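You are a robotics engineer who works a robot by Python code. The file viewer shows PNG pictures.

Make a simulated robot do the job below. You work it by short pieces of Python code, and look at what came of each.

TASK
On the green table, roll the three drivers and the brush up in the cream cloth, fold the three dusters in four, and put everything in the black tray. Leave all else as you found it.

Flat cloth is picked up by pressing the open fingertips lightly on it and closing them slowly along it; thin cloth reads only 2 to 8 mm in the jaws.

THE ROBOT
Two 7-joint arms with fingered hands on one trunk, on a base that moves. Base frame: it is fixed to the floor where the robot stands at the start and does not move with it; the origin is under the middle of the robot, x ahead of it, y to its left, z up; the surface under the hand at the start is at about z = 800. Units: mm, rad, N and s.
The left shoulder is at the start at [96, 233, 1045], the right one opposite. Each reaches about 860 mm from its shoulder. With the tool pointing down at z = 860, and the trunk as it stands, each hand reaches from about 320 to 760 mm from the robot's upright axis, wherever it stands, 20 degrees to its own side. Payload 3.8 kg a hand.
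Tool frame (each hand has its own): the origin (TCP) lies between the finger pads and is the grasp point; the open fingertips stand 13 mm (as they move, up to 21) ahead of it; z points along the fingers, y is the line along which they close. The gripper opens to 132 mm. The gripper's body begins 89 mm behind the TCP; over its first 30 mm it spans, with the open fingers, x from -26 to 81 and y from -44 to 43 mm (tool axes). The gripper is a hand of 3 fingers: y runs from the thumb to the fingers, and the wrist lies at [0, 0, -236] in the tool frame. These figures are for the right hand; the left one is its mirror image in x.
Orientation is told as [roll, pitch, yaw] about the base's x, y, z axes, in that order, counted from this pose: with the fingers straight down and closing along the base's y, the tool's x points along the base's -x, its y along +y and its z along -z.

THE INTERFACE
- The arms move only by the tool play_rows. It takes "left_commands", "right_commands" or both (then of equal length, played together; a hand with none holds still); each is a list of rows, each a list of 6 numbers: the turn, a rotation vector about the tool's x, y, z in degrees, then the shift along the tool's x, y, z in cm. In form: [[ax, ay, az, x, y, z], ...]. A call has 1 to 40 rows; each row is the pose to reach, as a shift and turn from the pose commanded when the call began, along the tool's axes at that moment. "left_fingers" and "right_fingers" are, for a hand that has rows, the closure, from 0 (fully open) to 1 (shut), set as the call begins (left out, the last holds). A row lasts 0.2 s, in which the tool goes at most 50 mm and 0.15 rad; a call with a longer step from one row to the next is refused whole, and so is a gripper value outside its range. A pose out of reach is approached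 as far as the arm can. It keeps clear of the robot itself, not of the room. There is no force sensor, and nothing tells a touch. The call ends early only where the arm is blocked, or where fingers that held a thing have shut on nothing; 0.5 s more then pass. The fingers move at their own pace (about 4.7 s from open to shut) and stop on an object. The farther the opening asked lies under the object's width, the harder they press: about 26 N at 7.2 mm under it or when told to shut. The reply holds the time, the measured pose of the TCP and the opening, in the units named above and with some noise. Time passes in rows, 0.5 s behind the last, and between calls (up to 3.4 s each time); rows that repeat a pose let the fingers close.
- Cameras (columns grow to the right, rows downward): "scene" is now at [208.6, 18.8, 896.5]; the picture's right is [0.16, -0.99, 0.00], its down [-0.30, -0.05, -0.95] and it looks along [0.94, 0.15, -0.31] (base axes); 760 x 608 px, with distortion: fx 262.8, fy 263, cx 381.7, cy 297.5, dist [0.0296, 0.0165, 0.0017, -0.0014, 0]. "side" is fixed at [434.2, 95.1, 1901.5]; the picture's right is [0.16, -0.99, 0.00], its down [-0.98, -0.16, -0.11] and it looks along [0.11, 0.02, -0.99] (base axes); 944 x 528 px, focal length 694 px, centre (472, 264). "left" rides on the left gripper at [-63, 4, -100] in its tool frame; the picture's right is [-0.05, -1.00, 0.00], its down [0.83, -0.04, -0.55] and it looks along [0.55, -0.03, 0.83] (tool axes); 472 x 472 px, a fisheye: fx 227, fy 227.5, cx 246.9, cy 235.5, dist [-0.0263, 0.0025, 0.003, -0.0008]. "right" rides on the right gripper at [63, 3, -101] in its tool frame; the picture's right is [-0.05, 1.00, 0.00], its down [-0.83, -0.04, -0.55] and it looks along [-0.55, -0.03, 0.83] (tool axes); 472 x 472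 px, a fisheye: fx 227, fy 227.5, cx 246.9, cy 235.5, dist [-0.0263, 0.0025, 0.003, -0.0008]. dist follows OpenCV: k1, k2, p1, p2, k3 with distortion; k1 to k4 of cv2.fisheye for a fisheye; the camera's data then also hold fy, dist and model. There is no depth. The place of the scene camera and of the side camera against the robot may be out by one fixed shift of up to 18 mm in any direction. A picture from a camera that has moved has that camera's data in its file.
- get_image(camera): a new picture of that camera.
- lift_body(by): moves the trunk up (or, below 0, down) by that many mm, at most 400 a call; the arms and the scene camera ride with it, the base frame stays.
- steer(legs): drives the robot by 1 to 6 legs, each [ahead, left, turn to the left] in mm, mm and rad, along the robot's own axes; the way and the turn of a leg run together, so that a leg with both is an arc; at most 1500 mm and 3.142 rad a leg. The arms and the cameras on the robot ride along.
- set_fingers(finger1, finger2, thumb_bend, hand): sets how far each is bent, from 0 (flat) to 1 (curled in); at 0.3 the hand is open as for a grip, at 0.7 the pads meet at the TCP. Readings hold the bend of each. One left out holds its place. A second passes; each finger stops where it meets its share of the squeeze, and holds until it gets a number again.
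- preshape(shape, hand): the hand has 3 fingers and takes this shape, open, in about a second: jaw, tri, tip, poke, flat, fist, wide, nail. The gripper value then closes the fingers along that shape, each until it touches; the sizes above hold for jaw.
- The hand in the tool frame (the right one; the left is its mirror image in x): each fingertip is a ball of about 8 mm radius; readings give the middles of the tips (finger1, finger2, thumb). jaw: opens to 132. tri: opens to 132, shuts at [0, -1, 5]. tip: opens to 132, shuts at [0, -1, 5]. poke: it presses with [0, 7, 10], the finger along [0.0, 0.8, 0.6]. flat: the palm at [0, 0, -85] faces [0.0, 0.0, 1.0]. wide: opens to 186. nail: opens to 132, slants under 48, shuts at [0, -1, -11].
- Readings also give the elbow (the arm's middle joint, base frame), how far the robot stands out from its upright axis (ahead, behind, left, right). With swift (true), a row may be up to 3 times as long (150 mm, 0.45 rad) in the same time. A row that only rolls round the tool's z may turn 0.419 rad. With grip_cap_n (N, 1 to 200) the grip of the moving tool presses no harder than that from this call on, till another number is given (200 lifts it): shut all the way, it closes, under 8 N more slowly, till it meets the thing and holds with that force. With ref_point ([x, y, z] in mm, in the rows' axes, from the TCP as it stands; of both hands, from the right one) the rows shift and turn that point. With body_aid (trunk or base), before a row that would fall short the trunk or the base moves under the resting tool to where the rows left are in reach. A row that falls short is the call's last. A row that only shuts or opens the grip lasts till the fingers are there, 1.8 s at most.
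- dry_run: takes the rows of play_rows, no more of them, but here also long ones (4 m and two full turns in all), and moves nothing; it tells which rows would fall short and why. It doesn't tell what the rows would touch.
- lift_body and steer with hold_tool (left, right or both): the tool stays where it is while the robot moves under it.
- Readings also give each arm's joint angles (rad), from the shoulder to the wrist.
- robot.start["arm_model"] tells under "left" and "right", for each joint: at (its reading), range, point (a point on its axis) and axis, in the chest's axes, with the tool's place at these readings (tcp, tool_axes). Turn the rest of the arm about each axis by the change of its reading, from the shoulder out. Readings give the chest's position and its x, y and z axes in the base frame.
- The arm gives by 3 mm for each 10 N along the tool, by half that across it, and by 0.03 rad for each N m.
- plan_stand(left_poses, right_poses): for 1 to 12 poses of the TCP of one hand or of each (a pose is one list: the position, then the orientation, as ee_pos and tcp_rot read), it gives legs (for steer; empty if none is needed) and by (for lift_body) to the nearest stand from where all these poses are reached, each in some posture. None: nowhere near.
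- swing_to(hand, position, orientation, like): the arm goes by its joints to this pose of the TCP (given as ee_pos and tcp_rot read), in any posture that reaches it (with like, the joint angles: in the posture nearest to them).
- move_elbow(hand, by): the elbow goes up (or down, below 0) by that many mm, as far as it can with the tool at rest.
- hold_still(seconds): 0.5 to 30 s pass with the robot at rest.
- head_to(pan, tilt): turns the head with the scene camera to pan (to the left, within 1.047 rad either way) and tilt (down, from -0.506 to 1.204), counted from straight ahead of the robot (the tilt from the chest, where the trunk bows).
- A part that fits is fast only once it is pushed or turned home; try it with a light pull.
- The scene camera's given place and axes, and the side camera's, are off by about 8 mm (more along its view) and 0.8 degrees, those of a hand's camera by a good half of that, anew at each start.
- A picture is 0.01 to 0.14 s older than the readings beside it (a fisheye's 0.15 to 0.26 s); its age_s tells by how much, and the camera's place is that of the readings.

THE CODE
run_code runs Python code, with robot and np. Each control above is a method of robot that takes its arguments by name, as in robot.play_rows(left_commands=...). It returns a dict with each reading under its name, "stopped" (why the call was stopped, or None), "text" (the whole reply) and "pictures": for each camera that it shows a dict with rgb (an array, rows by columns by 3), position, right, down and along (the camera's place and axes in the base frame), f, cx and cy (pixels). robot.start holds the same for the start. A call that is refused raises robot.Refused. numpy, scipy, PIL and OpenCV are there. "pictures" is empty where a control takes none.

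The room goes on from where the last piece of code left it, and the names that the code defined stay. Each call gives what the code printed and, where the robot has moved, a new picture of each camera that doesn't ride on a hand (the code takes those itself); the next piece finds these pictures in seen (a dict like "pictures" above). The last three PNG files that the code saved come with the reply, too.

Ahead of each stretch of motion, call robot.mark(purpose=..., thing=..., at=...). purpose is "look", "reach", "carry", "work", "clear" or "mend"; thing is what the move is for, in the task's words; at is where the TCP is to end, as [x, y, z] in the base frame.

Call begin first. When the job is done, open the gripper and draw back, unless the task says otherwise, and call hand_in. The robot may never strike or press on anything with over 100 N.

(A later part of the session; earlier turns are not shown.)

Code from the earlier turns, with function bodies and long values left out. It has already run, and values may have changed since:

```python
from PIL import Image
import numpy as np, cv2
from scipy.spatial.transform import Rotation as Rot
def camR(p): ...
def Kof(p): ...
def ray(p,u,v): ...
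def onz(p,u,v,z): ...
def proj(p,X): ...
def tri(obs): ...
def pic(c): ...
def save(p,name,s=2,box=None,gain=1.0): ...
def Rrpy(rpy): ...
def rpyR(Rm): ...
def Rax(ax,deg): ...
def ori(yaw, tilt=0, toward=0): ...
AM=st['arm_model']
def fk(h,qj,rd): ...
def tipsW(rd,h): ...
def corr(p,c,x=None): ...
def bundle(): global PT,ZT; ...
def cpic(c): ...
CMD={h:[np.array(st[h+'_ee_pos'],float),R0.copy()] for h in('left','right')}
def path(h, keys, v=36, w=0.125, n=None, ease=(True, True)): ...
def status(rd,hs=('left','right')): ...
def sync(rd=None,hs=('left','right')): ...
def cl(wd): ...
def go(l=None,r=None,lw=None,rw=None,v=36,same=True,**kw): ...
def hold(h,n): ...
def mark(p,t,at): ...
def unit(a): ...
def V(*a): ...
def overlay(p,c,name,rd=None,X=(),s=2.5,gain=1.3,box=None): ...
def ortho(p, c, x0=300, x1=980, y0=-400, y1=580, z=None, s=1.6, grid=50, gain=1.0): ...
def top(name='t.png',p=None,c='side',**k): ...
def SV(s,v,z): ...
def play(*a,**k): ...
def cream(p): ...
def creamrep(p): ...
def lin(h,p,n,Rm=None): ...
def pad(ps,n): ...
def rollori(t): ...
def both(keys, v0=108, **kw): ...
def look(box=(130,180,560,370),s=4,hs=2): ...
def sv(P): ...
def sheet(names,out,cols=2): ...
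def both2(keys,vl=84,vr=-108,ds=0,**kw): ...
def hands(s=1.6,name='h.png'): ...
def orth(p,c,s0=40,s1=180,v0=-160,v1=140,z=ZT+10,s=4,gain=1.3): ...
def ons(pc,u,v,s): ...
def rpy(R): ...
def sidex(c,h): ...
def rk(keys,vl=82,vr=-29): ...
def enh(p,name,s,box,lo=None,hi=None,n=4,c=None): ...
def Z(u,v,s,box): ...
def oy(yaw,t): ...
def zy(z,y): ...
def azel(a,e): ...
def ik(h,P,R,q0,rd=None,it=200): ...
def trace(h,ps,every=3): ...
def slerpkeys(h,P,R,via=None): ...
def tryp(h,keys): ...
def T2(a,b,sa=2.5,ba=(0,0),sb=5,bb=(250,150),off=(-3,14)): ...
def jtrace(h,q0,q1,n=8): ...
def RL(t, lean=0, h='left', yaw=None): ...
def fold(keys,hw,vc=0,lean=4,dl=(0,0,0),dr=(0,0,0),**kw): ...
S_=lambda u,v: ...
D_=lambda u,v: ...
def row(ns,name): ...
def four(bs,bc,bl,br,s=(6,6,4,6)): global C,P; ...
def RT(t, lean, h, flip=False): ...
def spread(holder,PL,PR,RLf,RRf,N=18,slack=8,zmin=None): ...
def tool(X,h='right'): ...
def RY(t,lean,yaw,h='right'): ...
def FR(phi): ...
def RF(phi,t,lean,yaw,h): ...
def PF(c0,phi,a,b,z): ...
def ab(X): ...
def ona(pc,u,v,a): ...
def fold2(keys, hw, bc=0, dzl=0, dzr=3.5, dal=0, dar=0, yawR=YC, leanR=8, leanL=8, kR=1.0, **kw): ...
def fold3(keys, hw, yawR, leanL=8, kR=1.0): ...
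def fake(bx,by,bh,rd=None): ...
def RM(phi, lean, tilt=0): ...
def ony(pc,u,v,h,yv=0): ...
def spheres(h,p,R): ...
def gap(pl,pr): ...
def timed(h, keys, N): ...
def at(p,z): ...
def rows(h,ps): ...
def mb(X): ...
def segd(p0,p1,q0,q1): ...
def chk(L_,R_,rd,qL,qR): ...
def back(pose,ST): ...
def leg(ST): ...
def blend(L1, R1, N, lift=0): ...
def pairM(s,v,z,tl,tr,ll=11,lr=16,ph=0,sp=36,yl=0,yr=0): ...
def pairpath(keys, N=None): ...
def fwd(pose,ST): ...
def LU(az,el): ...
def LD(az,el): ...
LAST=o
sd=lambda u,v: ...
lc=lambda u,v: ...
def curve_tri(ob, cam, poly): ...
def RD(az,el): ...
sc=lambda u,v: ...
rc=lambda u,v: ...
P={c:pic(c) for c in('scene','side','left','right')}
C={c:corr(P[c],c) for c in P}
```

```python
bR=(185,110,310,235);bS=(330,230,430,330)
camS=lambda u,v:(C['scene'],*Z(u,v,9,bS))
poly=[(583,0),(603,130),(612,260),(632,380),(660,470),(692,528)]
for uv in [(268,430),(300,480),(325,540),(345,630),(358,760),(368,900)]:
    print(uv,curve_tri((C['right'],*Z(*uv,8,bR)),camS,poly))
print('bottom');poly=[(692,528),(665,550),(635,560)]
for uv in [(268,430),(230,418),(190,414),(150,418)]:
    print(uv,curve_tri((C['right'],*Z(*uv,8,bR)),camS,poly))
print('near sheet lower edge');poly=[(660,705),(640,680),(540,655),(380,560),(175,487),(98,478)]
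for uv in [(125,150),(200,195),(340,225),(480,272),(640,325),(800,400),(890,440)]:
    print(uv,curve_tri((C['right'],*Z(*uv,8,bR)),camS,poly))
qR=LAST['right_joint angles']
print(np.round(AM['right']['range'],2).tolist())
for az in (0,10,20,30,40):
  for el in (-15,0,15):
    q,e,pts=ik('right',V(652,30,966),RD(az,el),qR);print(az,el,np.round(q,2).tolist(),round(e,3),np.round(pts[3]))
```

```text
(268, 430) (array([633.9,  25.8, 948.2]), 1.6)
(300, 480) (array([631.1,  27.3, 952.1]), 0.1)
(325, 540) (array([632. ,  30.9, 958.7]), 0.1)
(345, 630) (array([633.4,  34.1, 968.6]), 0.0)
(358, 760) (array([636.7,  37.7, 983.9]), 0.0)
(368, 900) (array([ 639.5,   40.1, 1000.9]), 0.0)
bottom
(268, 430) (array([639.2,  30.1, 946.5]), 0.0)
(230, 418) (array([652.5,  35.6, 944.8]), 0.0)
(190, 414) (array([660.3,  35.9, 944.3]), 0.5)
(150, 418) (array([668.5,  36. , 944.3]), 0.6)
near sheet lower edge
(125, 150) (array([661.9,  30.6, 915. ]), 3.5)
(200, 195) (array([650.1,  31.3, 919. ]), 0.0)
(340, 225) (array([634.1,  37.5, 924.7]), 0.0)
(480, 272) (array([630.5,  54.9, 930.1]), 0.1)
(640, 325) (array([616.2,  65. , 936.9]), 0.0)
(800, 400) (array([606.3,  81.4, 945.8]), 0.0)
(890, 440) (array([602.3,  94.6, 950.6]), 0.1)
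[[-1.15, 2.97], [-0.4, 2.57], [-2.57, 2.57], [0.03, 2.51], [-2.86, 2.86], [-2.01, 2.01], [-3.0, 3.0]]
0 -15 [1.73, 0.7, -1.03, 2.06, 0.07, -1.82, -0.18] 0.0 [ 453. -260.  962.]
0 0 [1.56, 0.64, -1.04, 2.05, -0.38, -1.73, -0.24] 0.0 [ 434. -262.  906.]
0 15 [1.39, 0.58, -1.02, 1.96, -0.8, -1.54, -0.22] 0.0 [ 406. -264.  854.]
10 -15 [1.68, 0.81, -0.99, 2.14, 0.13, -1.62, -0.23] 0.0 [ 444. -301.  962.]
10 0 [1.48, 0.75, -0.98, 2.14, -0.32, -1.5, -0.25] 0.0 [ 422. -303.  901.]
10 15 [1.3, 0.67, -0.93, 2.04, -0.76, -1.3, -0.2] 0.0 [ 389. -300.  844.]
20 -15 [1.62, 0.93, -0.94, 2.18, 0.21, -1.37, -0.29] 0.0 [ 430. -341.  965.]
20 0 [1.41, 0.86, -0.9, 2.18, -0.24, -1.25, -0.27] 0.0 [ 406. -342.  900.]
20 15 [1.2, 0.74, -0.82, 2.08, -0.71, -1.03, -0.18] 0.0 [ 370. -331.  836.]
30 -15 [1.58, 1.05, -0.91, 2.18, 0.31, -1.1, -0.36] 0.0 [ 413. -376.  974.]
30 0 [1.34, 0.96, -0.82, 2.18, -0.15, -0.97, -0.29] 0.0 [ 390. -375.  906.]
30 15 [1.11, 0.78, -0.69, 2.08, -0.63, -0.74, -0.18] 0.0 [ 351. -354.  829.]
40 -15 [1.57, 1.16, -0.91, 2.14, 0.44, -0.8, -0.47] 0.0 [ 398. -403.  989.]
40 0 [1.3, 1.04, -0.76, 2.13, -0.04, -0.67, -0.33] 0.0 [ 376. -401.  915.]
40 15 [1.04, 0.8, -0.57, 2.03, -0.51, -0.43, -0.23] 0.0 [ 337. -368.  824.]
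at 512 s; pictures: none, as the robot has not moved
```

```python
bD=(455,125,565,235)
XA,r=tri([(C['scene'],*Z(98,478,9,bS)),(C['right'],*Z(922,460,8,bR)),(C['side'],*Z(110,795,9,bD))]);print(XA,r)
Xs,r=tri([(C['scene'],*Z(175,485,9,bS)),(C['right'],*Z(890,440,8,bR)),(C['side'],*Z(245,880,9,bD))]);print(Xs,r)
print(LAST['chest position'],LAST['chest axes'],LAST['left_elbow'] if 'left_elbow' in LAST else [k for k in LAST])
qL=LAST['left_joint angles'];PL0,RL0=CMD['left']
gA=XA-PL0+V(0,-17,17)
for (x,y,z) in [(700,100,1200),(760,100,1200),(760,160,1200),(800,140,1200),(800,60,1200)]:
  for th in (45,60,75):
    Rz=Rax([0,0,1],th);PL=V(x,y,z)
    q=np.array(qL)
    for u in np.linspace(.2,1,5): q,e,pts=ik('left',PL0+(PL-PL0)*u,Rax([0,0,1],th*u)@RL0,q)
    PRr=PL+Rz@gA;s=''
    for dl in (10,25):
        az=95+th-180+dl;q2=np.array(qR)
        for u in np.linspace(.2,1,5): q2,e2,p2=ik('right',CMD['right'][0]+(PRr-CMD['right'][0])*u,RD(48+(az-48)*u,0),q2)
        s+=' | az %d q4 %.2f q6 %.2f e %.2f'%(az,q2[3],q2[5],e2)
    print((x,y,z),th,np.round(q,2).tolist(),round(e,3),s)
```

```text
[610.1 122.5 955.3] [1.9758465312458962, 3.752625109851704, 3.2041138813229244]
[601.4 103.3 952.9] [5.46791153757476, 5.69581119229541, 3.9733878994691336]
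[74.4, 20.3, 1034.8] [[0.8605, 0.0775, -0.5034], [-0.0897, 0.996, 0.0], [0.5014, 0.0452, 0.864]] [338.9, 269.9, 1267.1]
(700, 100, 1200) 45 [2.71, 0.09, -1.75, 0.31, -2.05, 1.94, -0.86] 0.158  | az -30 q4 1.30 q6 -2.01 e 0.00 | az -15 q4 1.62 q6 -1.93 e 0.00
(700, 100, 1200) 60 [2.69, -0.02, -1.84, 0.1, -2.04, 1.97, -0.85] 0.295  | az -15 q4 1.67 q6 -1.94 e 0.00 | az 0 q4 1.90 q6 -1.73 e 0.00
(700, 100, 1200) 75 [2.72, 0.07, -1.88, 0.28, -1.96, 2.01, -0.64] 0.471  | az 0 q4 1.92 q6 -1.72 e 0.00 | az 15 q4 2.06 q6 -1.43 e 0.00
(760, 100, 1200) 45 [2.65, 0.02, -1.72, 0.12, -2.15, 1.81, -0.96] 0.293  | az -30 q4 1.05 q6 -1.87 e 0.00 | az -15 q4 1.42 q6 -1.75 e 0.00
(760, 100, 1200) 60 [2.68, 0.11, -1.77, 0.31, -2.11, 2.01, -0.76] 0.433  | az -15 q4 1.47 q6 -1.76 e 0.00 | az 0 q4 1.71 q6 -1.55 e 0.00
(760, 100, 1200) 75 [2.68, 0.1, -1.84, 0.3, -2.05, 2.01, -0.64] 0.566  | az 0 q4 1.73 q6 -1.54 e 0.00 | az 15 q4 1.86 q6 -1.25 e 0.00
(760, 160, 1200) 45 [2.62, 0.13, -1.63, 0.17, -2.24, 1.76, -0.98] 0.208  | az -30 q4 0.57 q6 -1.71 e 0.00 | az -15 q4 1.15 q6 -1.69 e 0.00
(760, 160, 1200) 60 [2.62, 0.06, -1.75, 0.05, -2.22, 1.91, -0.92] 0.361  | az -15 q4 1.21 q6 -1.71 e 0.00 | az 0 q4 1.50 q6 -1.53 e 0.00
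(760, 160, 1200) 75 [2.62, 0.15, -1.77, 0.23, -2.2, 2.01, -0.73] 0.489  | az 0 q4 1.53 q6 -1.52 e 0.00 | az 15 q4 1.70 q6 -1.26 e 0.00
(800, 140, 1200) 45 [2.61, 0.07, -1.7, 0.08, -2.21, 1.72, -1.0] 0.335  | az -30 q4 0.34 q6 -1.54 e 0.00 | az -15 q4 1.07 q6 -1.58 e 0.00
(800, 140, 1200) 60 [2.62, 0.15, -1.74, 0.26, -2.21, 1.95, -0.82] 0.485  | az -15 q4 1.13 q6 -1.59 e 0.00 | az 0 q4 1.43 q6 -1.41 e 0.00
(800, 140, 1200) 75 [2.63, 0.19, -1.76, 0.34, -2.18, 2.01, -0.66] 0.6  | az 0 q4 1.45 q6 -1.40 e 0.00 | az 15 q4 1.61 q6 -1.13 e 0.00
(800, 60, 1200) 45 [2.66, 0.08, -1.7, 0.3, -2.16, 1.83, -0.85] 0.439  | az -30 q4 1.07 q6 -1.78 e 0.00 | az -15 q4 1.42 q6 -1.64 e 0.00
(800, 60, 1200) 60 [2.67, 0.05, -1.76, 0.26, -2.15, 1.99, -0.76] 0.592  | az -15 q4 1.46 q6 -1.65 e 0.00 | az 0 q4 1.68 q6 -1.42 e 0.00
(800, 60, 1200) 75 [2.66, 0.05, -1.78, 0.25, -2.15, 2.01, -0.66] 0.709  | az 0 q4 1.69 q6 -1.40 e 0.00 | az 15 q4 1.79 q6 -1.09 e 0.00
at 512 s; pictures: none, as the robot has not moved
```

```python
RLn=LU(42,-42)@Rax([0,0,1],-52);PLn=V(655,88,1168)
print('g tool',np.round(RLn.T@V(0,0,-1),2),'plane az',np.degrees(np.arctan2(RLn[1,1],RLn[0,1])),'angle',np.degrees(Rot.from_matrix(RLn@RL0.T).magnitude()))
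pl=path('left',[(PLn,RLn)],w=0.11);print(len(pl));trace('left',pl,4);print(gap(pl,[CMD['right']]*len(pl)))
o=play(pl,dry=True)
```

```text
g tool [0.5 0.6 0.7] plane az 172.57834007777336 angle 107.14747036166273
20
3 [2.8, 0.61, -1.62, 1.44, -1.92, 1.69, -0.43] 0.0 elbow [ 343.  257. 1262.] wrist [ 456.  -19. 1281.]
7 [2.77, 0.55, -1.6, 1.31, -1.92, 1.78, -0.06] 0.0 elbow [ 350.  237. 1254.] wrist [ 474.  -33. 1286.]
11 [2.74, 0.48, -1.56, 1.14, -1.91, 1.85, 0.33] 0.0 elbow [ 356.  218. 1244.] wrist [ 496.  -40. 1300.]
15 [2.72, 0.44, -1.51, 0.99, -1.89, 1.89, 0.65] 0.0 elbow [ 359.  206. 1236.] wrist [ 515.  -36. 1317.]
19 [2.71, 0.43, -1.48, 0.92, -1.88, 1.9, 0.84] 0.0 elbow [ 360.  203. 1233.] wrist [ 524.  -29. 1326.]
[151, 154, 158, 162, 168, 171, 170, 169, 169, 170, 173, 170, 166, 162, 160, 158, 156, 155, 155, 154]
every row is in reach
left fingertips at the last pose, as now bent (base frame): [[655.0, 100.0, 1171.0], [657.0, 81.0, 1156.0], [660.0, 90.0, 1168.0]]
at 512 s; pictures: scene, side
```

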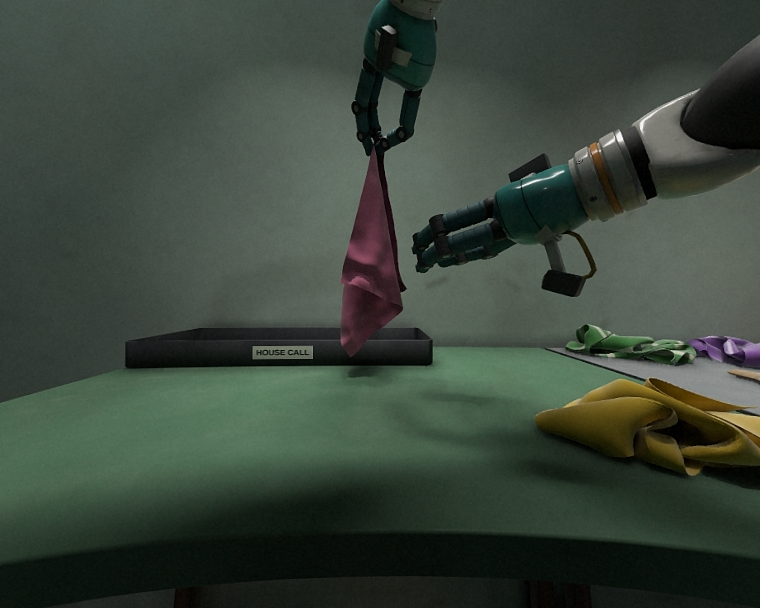

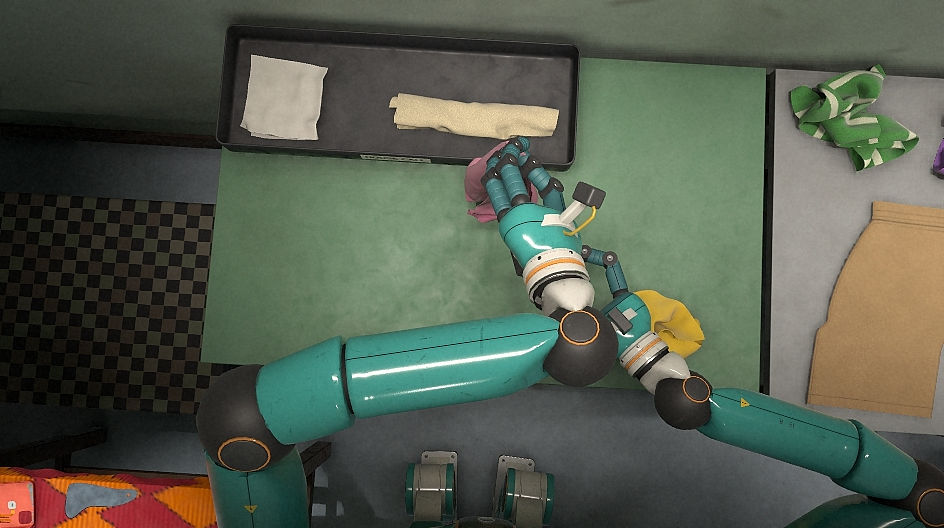

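```python
PLn=V(650,88,1170)
mark('work','pink duster: turn the free corner to the other hand',PLn)
pl=path('left',[(PLn,RLn)],w=0.125);print(len(pl))
o=play(pl)
```

```text
18
left [649.7, 88.6, 1169.4] err [-0.3  0.6 -0.6] [-0.2  0.1 -0. ] w 0.0 tips [[-12.3, 0.0, 3.7], [11.8, 4.2, 6.0], [-0.1, -5.8, 4.0]] q [2.71, 0.44, -1.46, 0.95, -1.88, 1.92, 0.85]
at 516 s; pictures: scene, side
```

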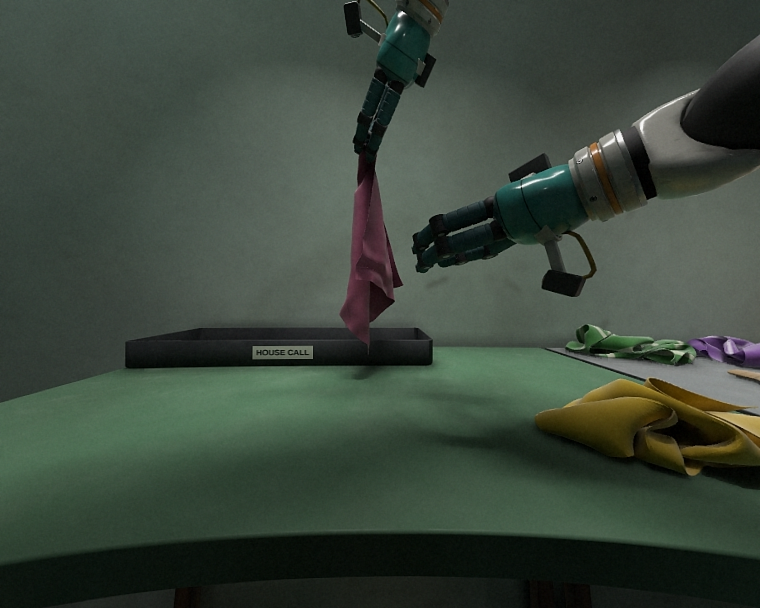

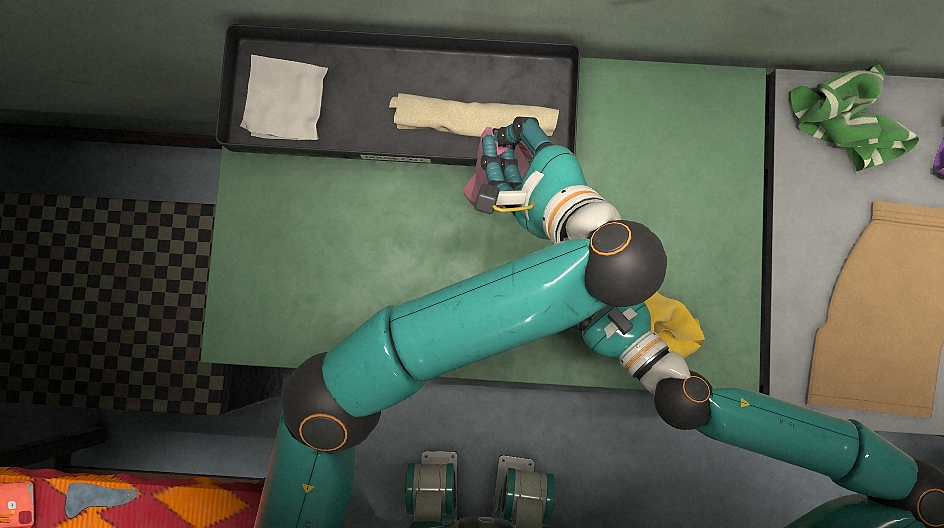

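```python
four((430,110,590,260),(310,130,440,370),(140,130,400,390),(170,50,350,360),s=(6,4,3.5,3))
```

```text
at 520 s; pictures: a.png, b.png
```

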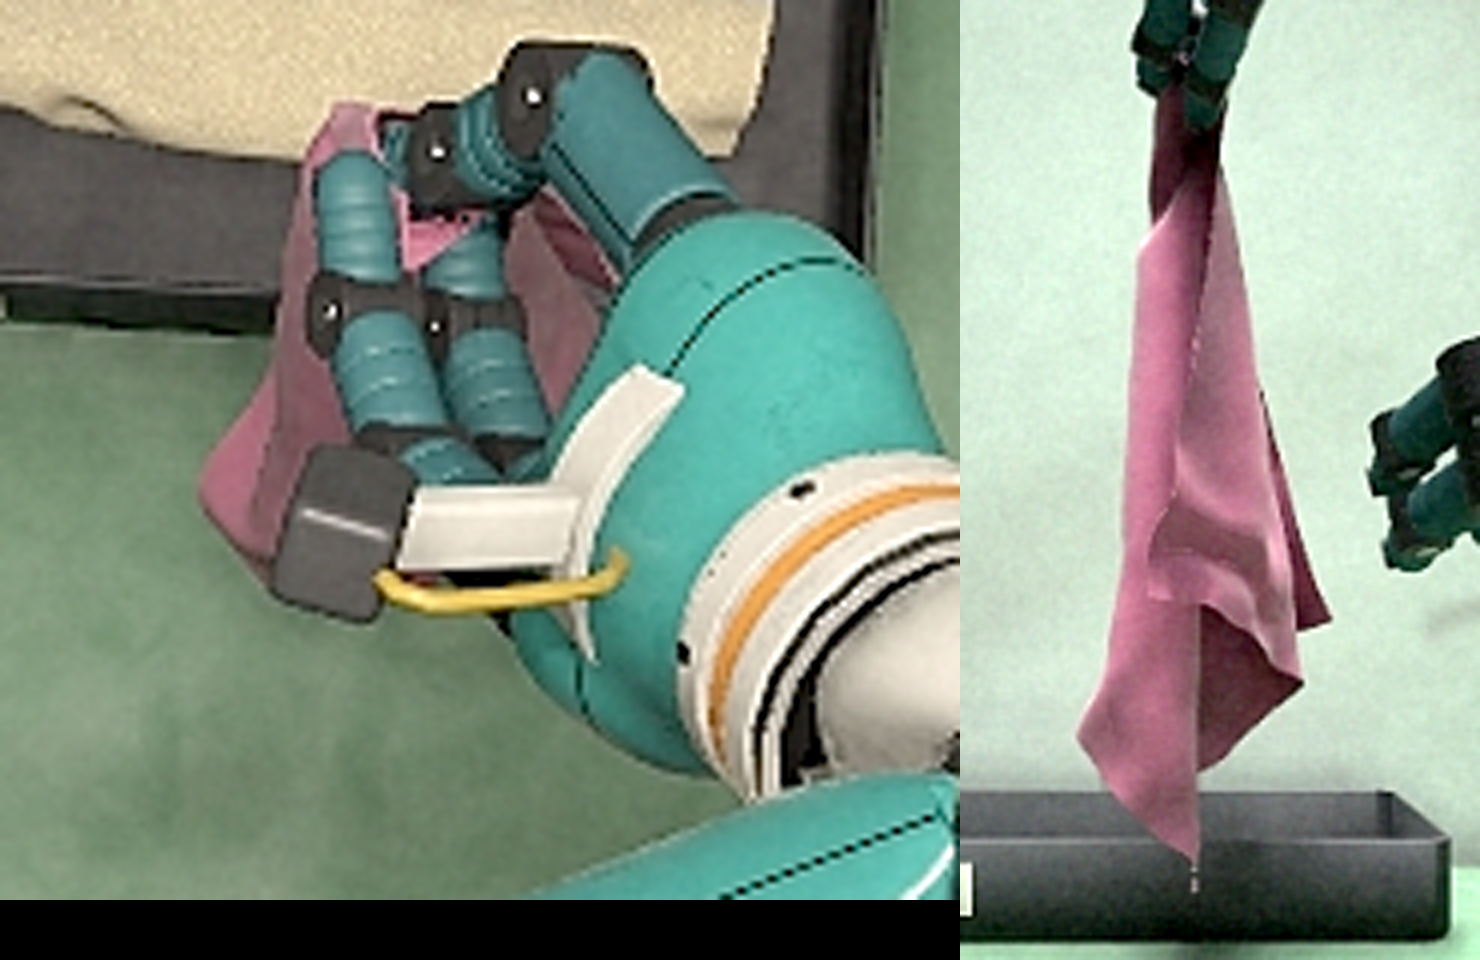

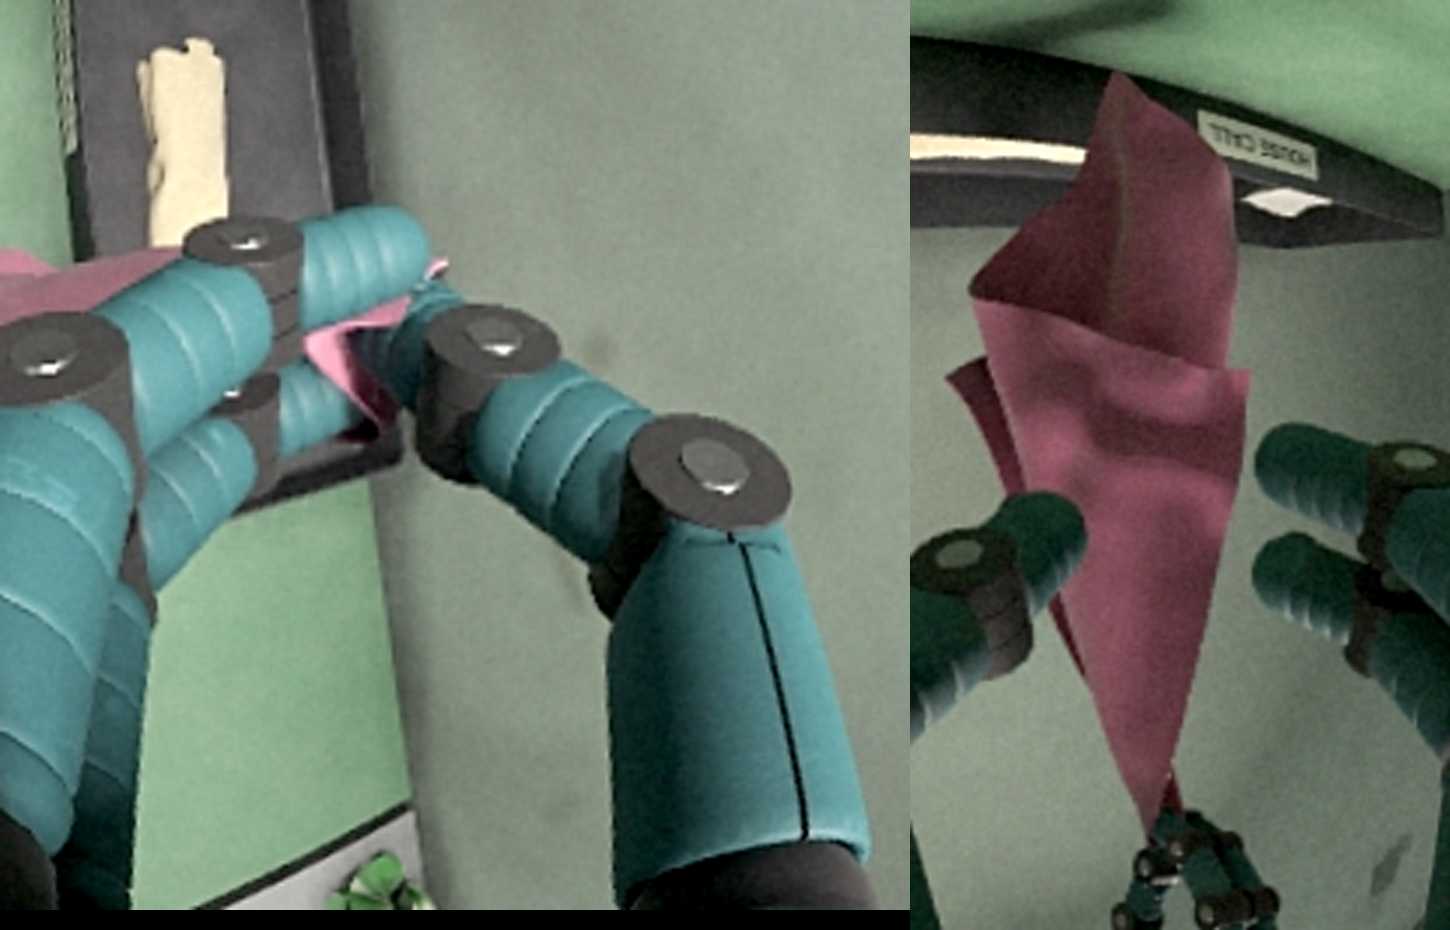

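```python
bR=(170,120,300,240);bS=(335,230,415,320)
enh(P['right'],'a.png',8,bR,n=6,c='right');enh(P['scene'],'b.png',11,bS,n=6,c='scene')
print('A',tri([(C['scene'],357.2,279.3),(C['right'],283,173.7)]))
print('D',tri([(C['scene'],403,285.2),(C['right'],182,175.7)]))
print('fold',tri([(C['scene'],395.5,301),(C['right'],190,147)]))
print('bottom',tri([(C['scene'],368,353),(C['right'],239,73.5)]))
```

```text
A (array([621.2,  99.9, 961.6]), [1.2694758168691191, 1.2694758168690374])
D (array([703.6,  31.5, 956.6]), [0.6896358971965141, 0.6896358971965652])
fold (array([703.3,  44.6, 926.9]), [2.01718724367979, 2.0171872436797096])
bottom (array([664.8,  88.5, 841.3]), [1.6504348341007877, 1.6504348341006227])
at 524 s; pictures: a.png, b.png
```

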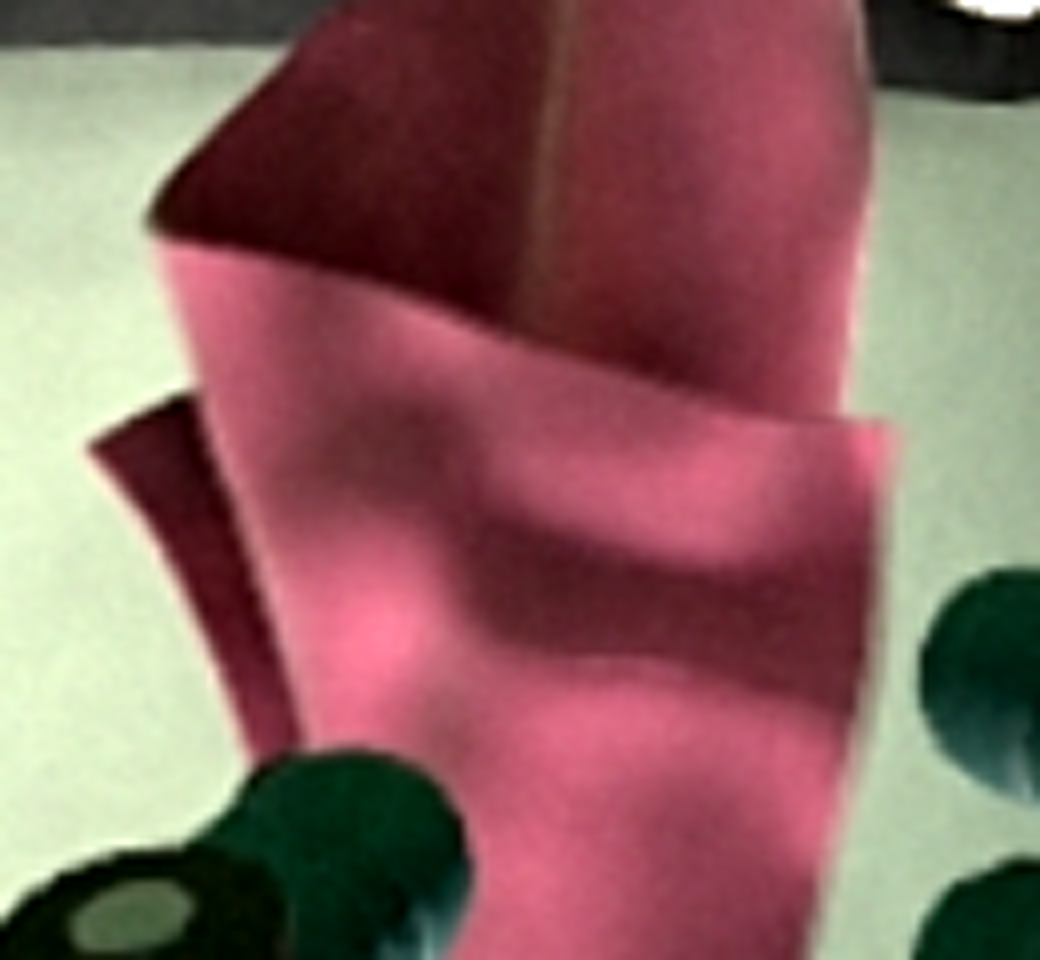

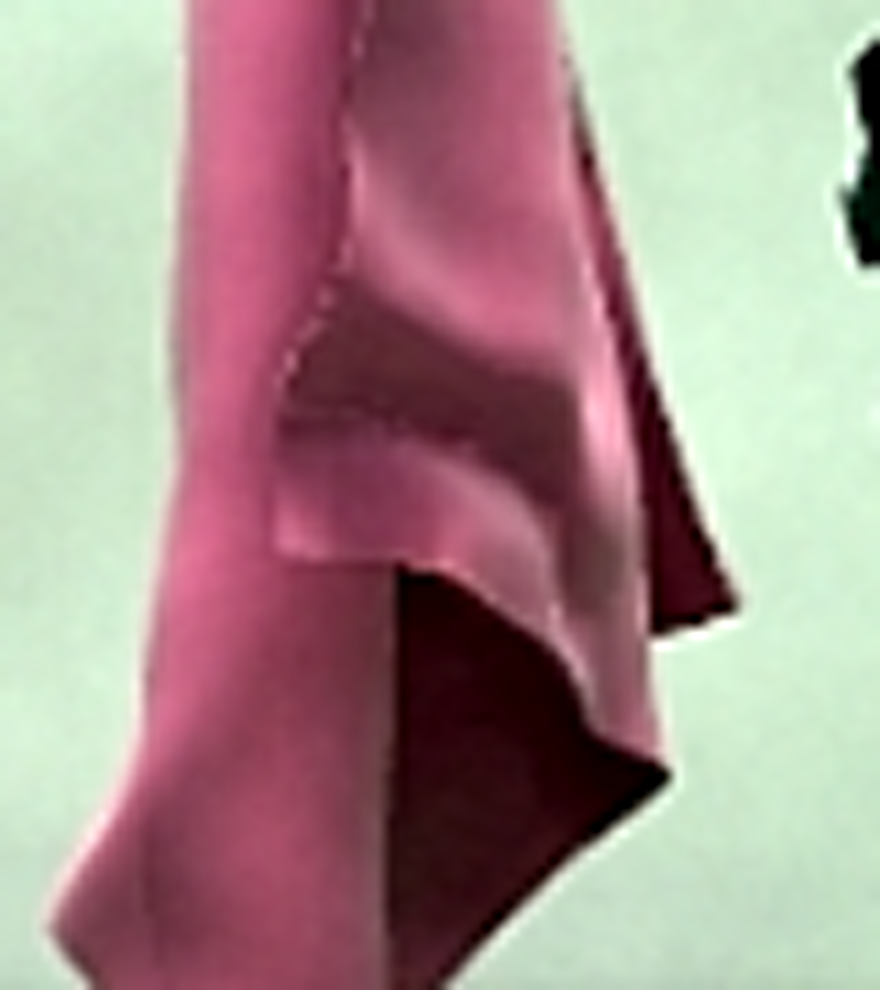

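```python
camS=lambda u,v:(C['scene'],*Z(u,v,11,bS));Rr=lambda uv:(C['right'],*Z(*uv,8,bR))
print('A bottom');poly=[(272,550),(330,562),(400,563),(450,578),(500,610),(545,640),(575,680),(595,735),(630,750),(670,775)]
for uv in [(905,428),(840,420),(760,412),(680,388),(600,365),(500,335),(400,292),(280,258),(160,238)]: print(uv,curve_tri(Rr(uv),camS,poly))
print('A free');poly=[(272,550),(273,480),(278,400),(310,335),(350,250),(352,130),(370,0)]
for uv in [(905,428),(892,490),(885,560),(875,650),(858,730),(835,850),(812,955)]: print(uv,curve_tri(Rr(uv),camS,poly))
print('left fold',tri([camS(48,925),Rr((872,130))]))
print('ridge');poly=[(398,565),(392,750),(386,990)]
for uv in [(522,320),(545,170),(565,10)]: print(uv,curve_tri(Rr(uv),camS,poly))
print('D free');poly=[(742,607),(700,510),(660,380),(620,230),(575,70)]
for uv in [(85,447),(140,520),(190,620),(240,750)]: print(uv,curve_tri(Rr(uv),camS,poly))
print('D bottom');poly=[(742,607),(700,625),(652,637)]
for uv in [(85,447),(140,418),(195,392)]: print(uv,curve_tri(Rr(uv),camS,poly))
```

```text
A bottom
(905, 428) (array([601.9,  71.2, 957.9]), 0.0)
(840, 420) (array([609.3,  69.3, 957. ]), 0.0)
(760, 412) (array([619.8,  68.1, 956. ]), 0.0)
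(680, 388) (array([627.8,  63.7, 953. ]), 0.0)
(600, 365) (array([636.8,  59.9, 949.9]), 0.0)
(500, 335) (array([650.7,  57.3, 945.5]), 0.0)
(400, 292) (array([667.1,  55.8, 939. ]), 0.0)
(280, 258) (array([680.8,  47.3, 933. ]), 0.0)
(160, 238) (array([704.9,  44.8, 929. ]), 1.7)
A free
(905, 428) (array([619.1,  96.4, 960.9]), 1.5)
(892, 490) (array([621.8,  96.8, 967.6]), 0.1)
(885, 560) (array([623.1,  96.7, 976.7]), 0.1)
(875, 650) (array([623. ,  93.9, 988. ]), 0.0)
(858, 730) (array([622.5,  89. , 997.7]), 0.0)
(835, 850) (array([ 624.6,   86.4, 1013.5]), 0.1)
(812, 955) (array([ 628.3,   85.8, 1028.5]), 0.1)
left fold (array([649.7, 135.2, 912.2]), [3.187898362324604, 3.187898362324859])
ridge
(522, 320) (array([678. ,  87.3, 943.2]), 0.0)
(545, 170) (array([671.3,  86.9, 922.2]), 0.3)
(565, 10) (array([665.4,  86.6, 899.7]), 0.3)
D free
(85, 447) (array([710.6,  33.3, 957.1]), 1.4)
(140, 520) (array([703.7,  37. , 966.6]), 0.1)
(190, 620) (array([701.5,  42.3, 981.1]), 0.2)
(240, 750) (array([ 701.1,   48.3, 1001.2]), 0.0)
D bottom
(85, 447) (array([722.8,  40.3, 956.1]), 0.0)
(140, 418) (array([720.1,  48.6, 953.3]), 0.5)
(195, 392) (array([703.6,  47.9, 951.5]), 1.8)
at 524 s; pictures: none, as the robot has not moved
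```

```python
qR=np.array(LAST['right_joint angles'])
for az in (0,-8,-16):
  for el in (-15,0,15):
    q=qR.copy()
    for u in np.linspace(.2,1,5): q,e,pts=ik('right',CMD['right'][0]+(V(627,85,979)-CMD['right'][0])*u,RD(48+(az-48)*u,-15+(el+15)*u),q)
    print(az,el,np.round(q,2).tolist(),round(e,3),np.round(pts[3]),np.round(pts[5]))
for az,el in [(-8,0),(-16,0),(-16,15)]:
    pr=path('right',[(V(570,70,980),RD(az+10,el)),(V(627,85,979),RD(az,el))])
    print(az,el);o=play(None,pr,dry=True)
```

```text
0 -15 [1.83, 0.53, -1.07, 1.98, 0.07, -1.93, -0.16] 0.0 [ 460. -200.  974.] [ 399.   85. 1040.]
0 0 [1.67, 0.49, -1.11, 1.98, -0.37, -1.84, -0.24] 0.0 [ 444. -203.  920.] [391.  85. 979.]
0 15 [1.51, 0.45, -1.11, 1.9, -0.79, -1.66, -0.25] 0.0 [ 419. -209.  867.] [399.  85. 918.]
-8 -15 [1.99, 0.5, -1.23, 1.87, 0.2, -2.01, 0.04] 0.026 [ 464. -175. 1017.] [ 401.  117. 1040.]
-8 0 [1.73, 0.41, -1.14, 1.86, -0.39, -1.98, -0.22] 0.0 [ 445. -172.  929.] [393. 118. 979.]
-8 15 [1.58, 0.37, -1.15, 1.79, -0.8, -1.82, -0.25] 0.0 [ 424. -179.  880.] [401. 117. 918.]
-16 -15 [2.28, 0.47, -1.54, 1.75, 0.58, -2.01, 0.39] 0.0 [ 453. -141. 1103.] [ 408.  148. 1040.]
-16 0 [1.65, 0.26, -1.02, 1.73, -0.59, -2.01, -0.35] 0.0 [ 425. -136.  897.] [400. 150. 979.]
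-16 15 [1.64, 0.3, -1.19, 1.66, -0.79, -1.95, -0.25] 0.0 [ 426. -149.  893.] [408. 148. 918.]
-8 0
every row is in reach
right fingertips at the last pose, as now bent (base frame): [[635.0, 107.0, 967.0], [635.0, 107.0, 991.0], [627.0, 61.0, 979.0]]
-16 0
every row is in reach
right fingertips at the last pose, as now bent (base frame): [[638.0, 106.0, 967.0], [638.0, 106.0, 991.0], [624.0, 61.0, 979.0]]
-16 15
every row is in reach
right fingertips at the last pose, as now bent (base frame): [[641.0, 105.0, 969.0], [635.0, 107.0, 992.0], [624.0, 61.0, 980.0]]
at 524 s; pictures: scene, side
```

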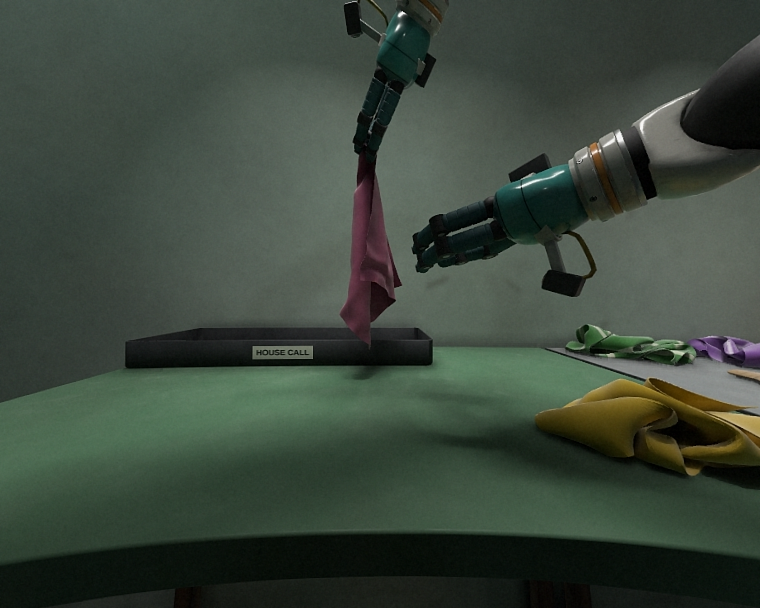

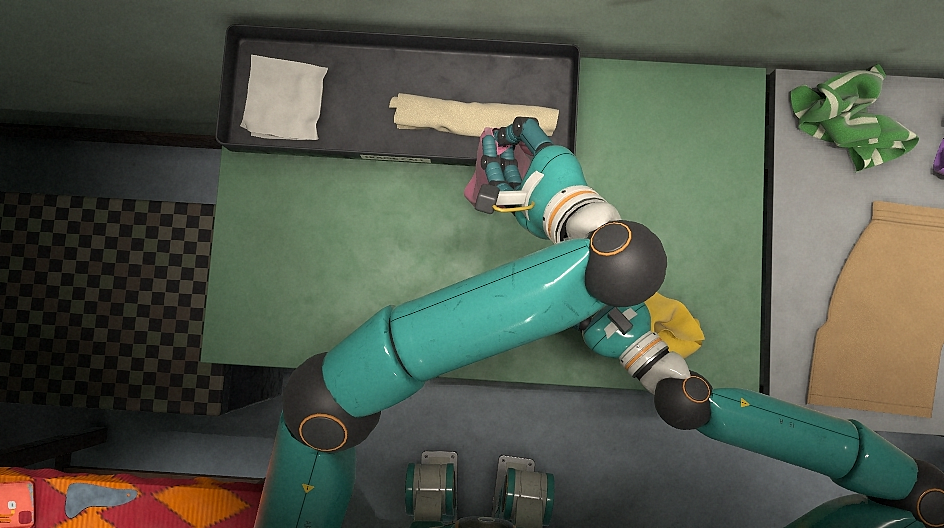

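```python
Rg=RD(-10,-10);G=V(628,86,979);pre=G-48*Rg[:,2]
pr=path('right',[(V(562,55,988),RD(14,-12)),(pre,Rg)]);print(len(pr),LAST['right_elbow']);trace('right',pr,3)
mark('reach','pink duster: second corner',pre)
o=play(None,pr,rw=44);print(LAST['right_elbow'])
bR=(170,100,330,280)
P={c:pic(c) for c in('scene','side','left','right')};C={c:corr(P[c],c) for c in P}
enh(P['right'],'a.png',6,bR,n=4,c='right')
```

```text
10 [338.0, -468.2, 1033.9]
2 [1.57, 1.14, -0.87, 2.5, 0.32, -1.27, -0.28] 0.0 elbow [ 401. -398.  986.] wrist [ 370. -106. 1042.]
5 [1.74, 0.7, -1.04, 2.37, 0.07, -1.89, -0.2] 0.0 elbow [ 453. -262.  964.] wrist [ 337.    4. 1037.]
8 [1.5, 0.14, -0.8, 1.99, -0.62, -2.01, -0.68] 0.0 elbow [ 394. -121.  852.] wrist [ 347.  115. 1030.]
9 [1.51, 0.09, -0.79, 1.91, -0.69, -2.01, -0.68] 0.0 elbow [ 387. -104.  852.] wrist [ 352.  135. 1028.]
right [581.4, 94.1, 986.8] err [-0.  -0.1 -0.5] [ 0.  -0.1 -0. ] w 44.0 tips [[12.4, 29.7, 6.9], [-12.6, 29.9, 4.9], [-0.6, -31.2, 4.4]] q [2.45, 0.45, -1.71, 1.93, 0.69, -2.01, 0.6]
[437.0, -125.0, 1149.9]
at 528 s; pictures: scene, side, a.png
```

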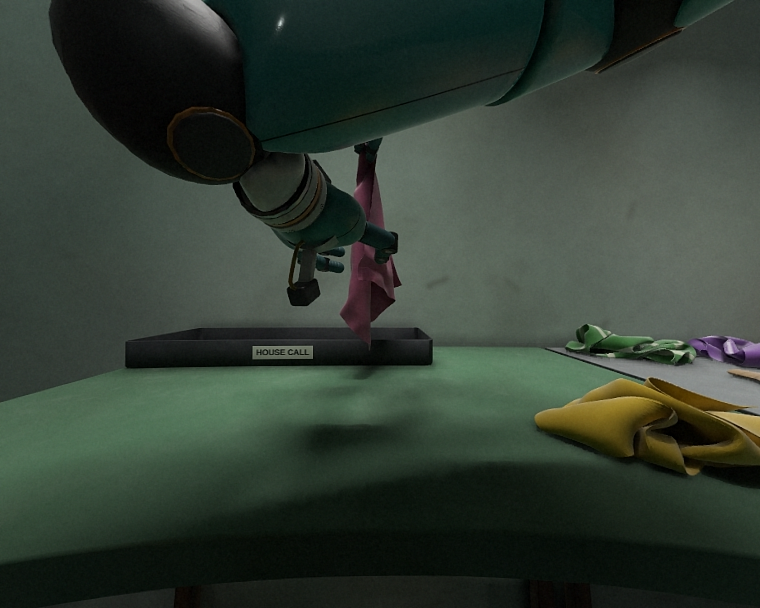

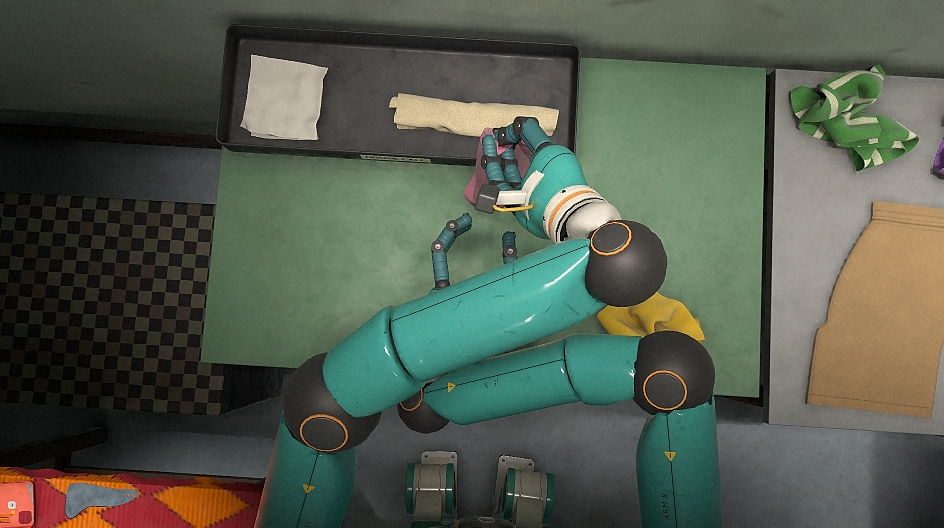

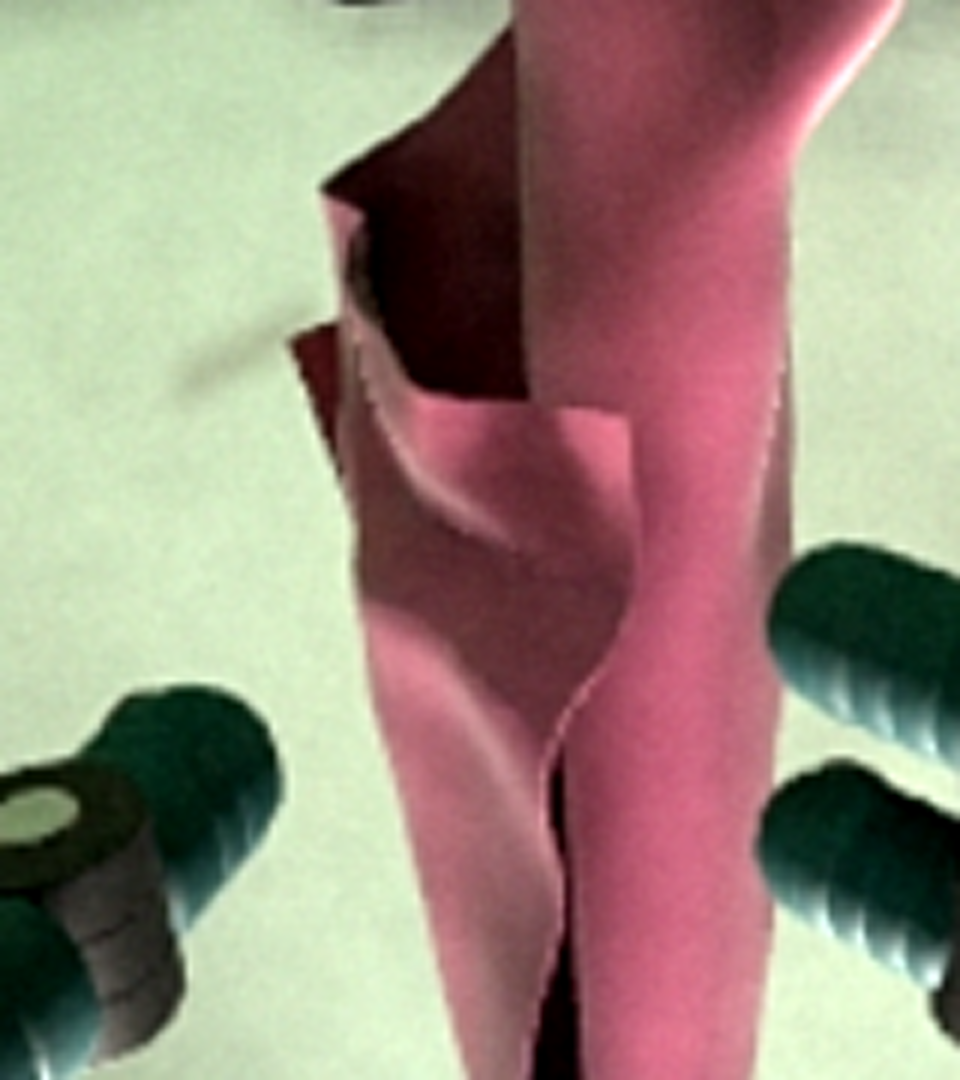

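```python
def campose(c,h,p_old,R_old):
    p1=np.array(LAST[h+'_ee_pos']);R1=Rrpy(LAST[h+'_tcp_rot']);T=R_old@R1.T;d=dict(c)
    d['position']=p_old+T@(np.array(c['position'])-p1)
    for k in('right','down','along'): d[k]=T@np.array(c[k])
    return d
old=campose(C['right'],'right',V(562.7,-8.3,983.8),RD(48,-15));print(np.round(old['position']))
bO=(170,120,300,240);camO=lambda u,v:(old,*Z(u,v,8,bO));Rr=lambda uv:(C['right'],*Z(*uv,6,bR))
XA,r=tri([camO(903,428),Rr((630,418))]);print('corner',XA,r,tool(XA))
poly=[(905,428),(840,420),(760,412),(680,388),(600,365),(500,335),(400,292),(280,258),(160,238)]
for uv in [(580,407),(530,402),(470,399),(425,394),(400,365),(375,320),(362,215),(325,190)]:
    X,r=curve_tri(Rr(uv),camO,poly);print(uv,X,r,tool(X))
poly=[(905,428),(892,490),(885,560),(875,650),(858,730),(835,850),(812,955)]
print('free')
for uv in [(638,490),(636,580),(610,660),(560,735),(543,800),(560,900)]:
    X,r=curve_tri(Rr(uv),camO,poly);print(uv,X,r,tool(X))
enh(P['side'],'b.png',10,(440,170,520,240),n=4,c='side')
print(proj(C['side'],XA))
```

```text
[487. -94. 948.]
corner [620.9 100.9 959.8] [0.3663174150331743, 0.3663174150330421] [20.2 13.5 41.8]
(580, 407) [626.9  94.7 958.8] 0.0 [19.9  8.5 48.8]
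(530, 402) [627.3  88.9 958.1] 0.0 [20.3  2.8 50.4]
(470, 399) [626.2  82.2 957.4] 0.0 [21.  -3.9 50.6]
(425, 394) [626.1  77.  956.7] 0.0 [21.6 -9.1 51.5]
(400, 365) [633.7  72.4 953.7] 0.0 [ 23.1 -12.3  60.1]
(375, 320) [647.7  65.9 948.5] 0.0 [ 25.6 -16.3  75.7]
(362, 215) [687.2  54.5 932.8] 0.1 [ 34.1 -20.6 118.7]
(325, 190) [702.1  44.3 927.4] 0.3 [ 36.6 -28.1 135.8]
free
(638, 490) [623.1 101.3 968. ] 0.1 [11.7 14.3 42.5]
(636, 580) [624.4 100.8 978.7] 0.0 [ 0.9 14.1 42. ]
(610, 660) [623.9  97.6 988.2] 0.0 [-8.5 10.9 40.4]
(560, 735) [622.2  91.6 996.9] 0.1 [-16.9   4.7  38.3]
(543, 800) [ 622.8   89.2 1005.6] 0.1 [-25.7   2.4  37.8]
(560, 900) [ 627.8   90.2 1021.9] 0.1 [-42.5   4.3  39.6]
[[484.9 205.2]]
at 528 s; pictures: b.png
```

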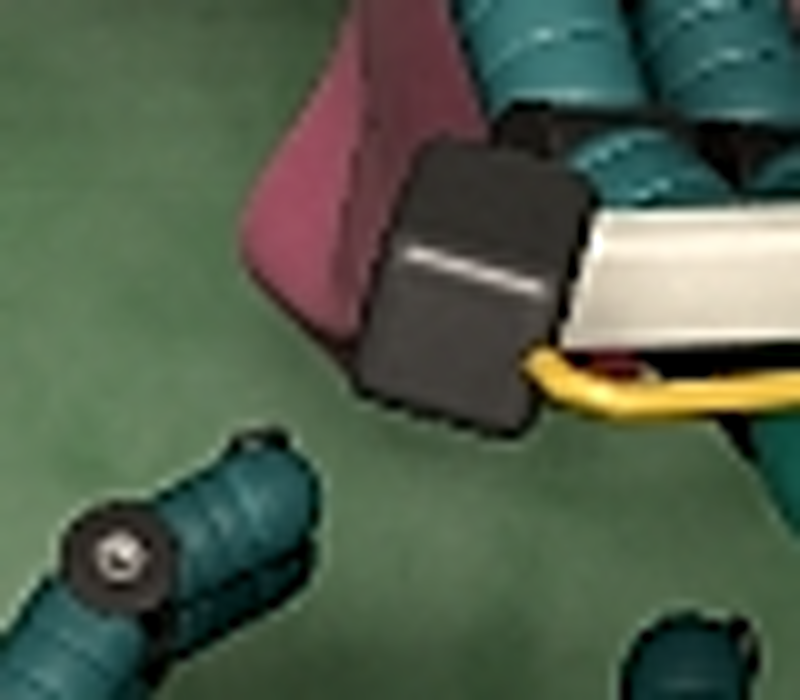

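```python
p0,R0_=CMD['right']
Rg=RD(-17,-10);G=p0+R0_@V(2.5,-2.5,50)
pr=path('right',[(G,Rg,14)]);print(len(pr),G)
o=play(None,pr,dry=True)
if 'every row' in o['text']:
    mark('reach','pink duster: second corner',G)
    o=play(None,pr);print(LAST['right_elbow'])
    bR=(170,130,340,310)
    P={c:pic(c) for c in('scene','side','left','right')};C={c:corr(P[c],c) for c in P}
    enh(P['right'],'a.png',6,bR,n=4,c='right');enh(P['side'],'b.png',10,(440,160,530,240),n=4,c='side')
```

```text
4 [629.1  83.3 976.2]
every row is in reach
right fingertips at the last pose, as now bent (base frame): [[641.0, 111.0, 963.0], [644.0, 110.0, 987.0], [624.0, 53.0, 975.0]]
right [628.6, 83.9, 975.8] err [-0.5  0.6 -0.4] [-0.1  0.2  0.1] w 44.0 tips [[12.4, 29.7, 6.9], [-12.6, 29.9, 4.9], [-0.6, -31.2, 4.4]] q [2.54, 0.39, -1.89, 1.73, 0.83, -1.85, 0.68]
[422.9, -104.9, 1171.1]
at 531 s; pictures: scene, side, a.png, b.png
```

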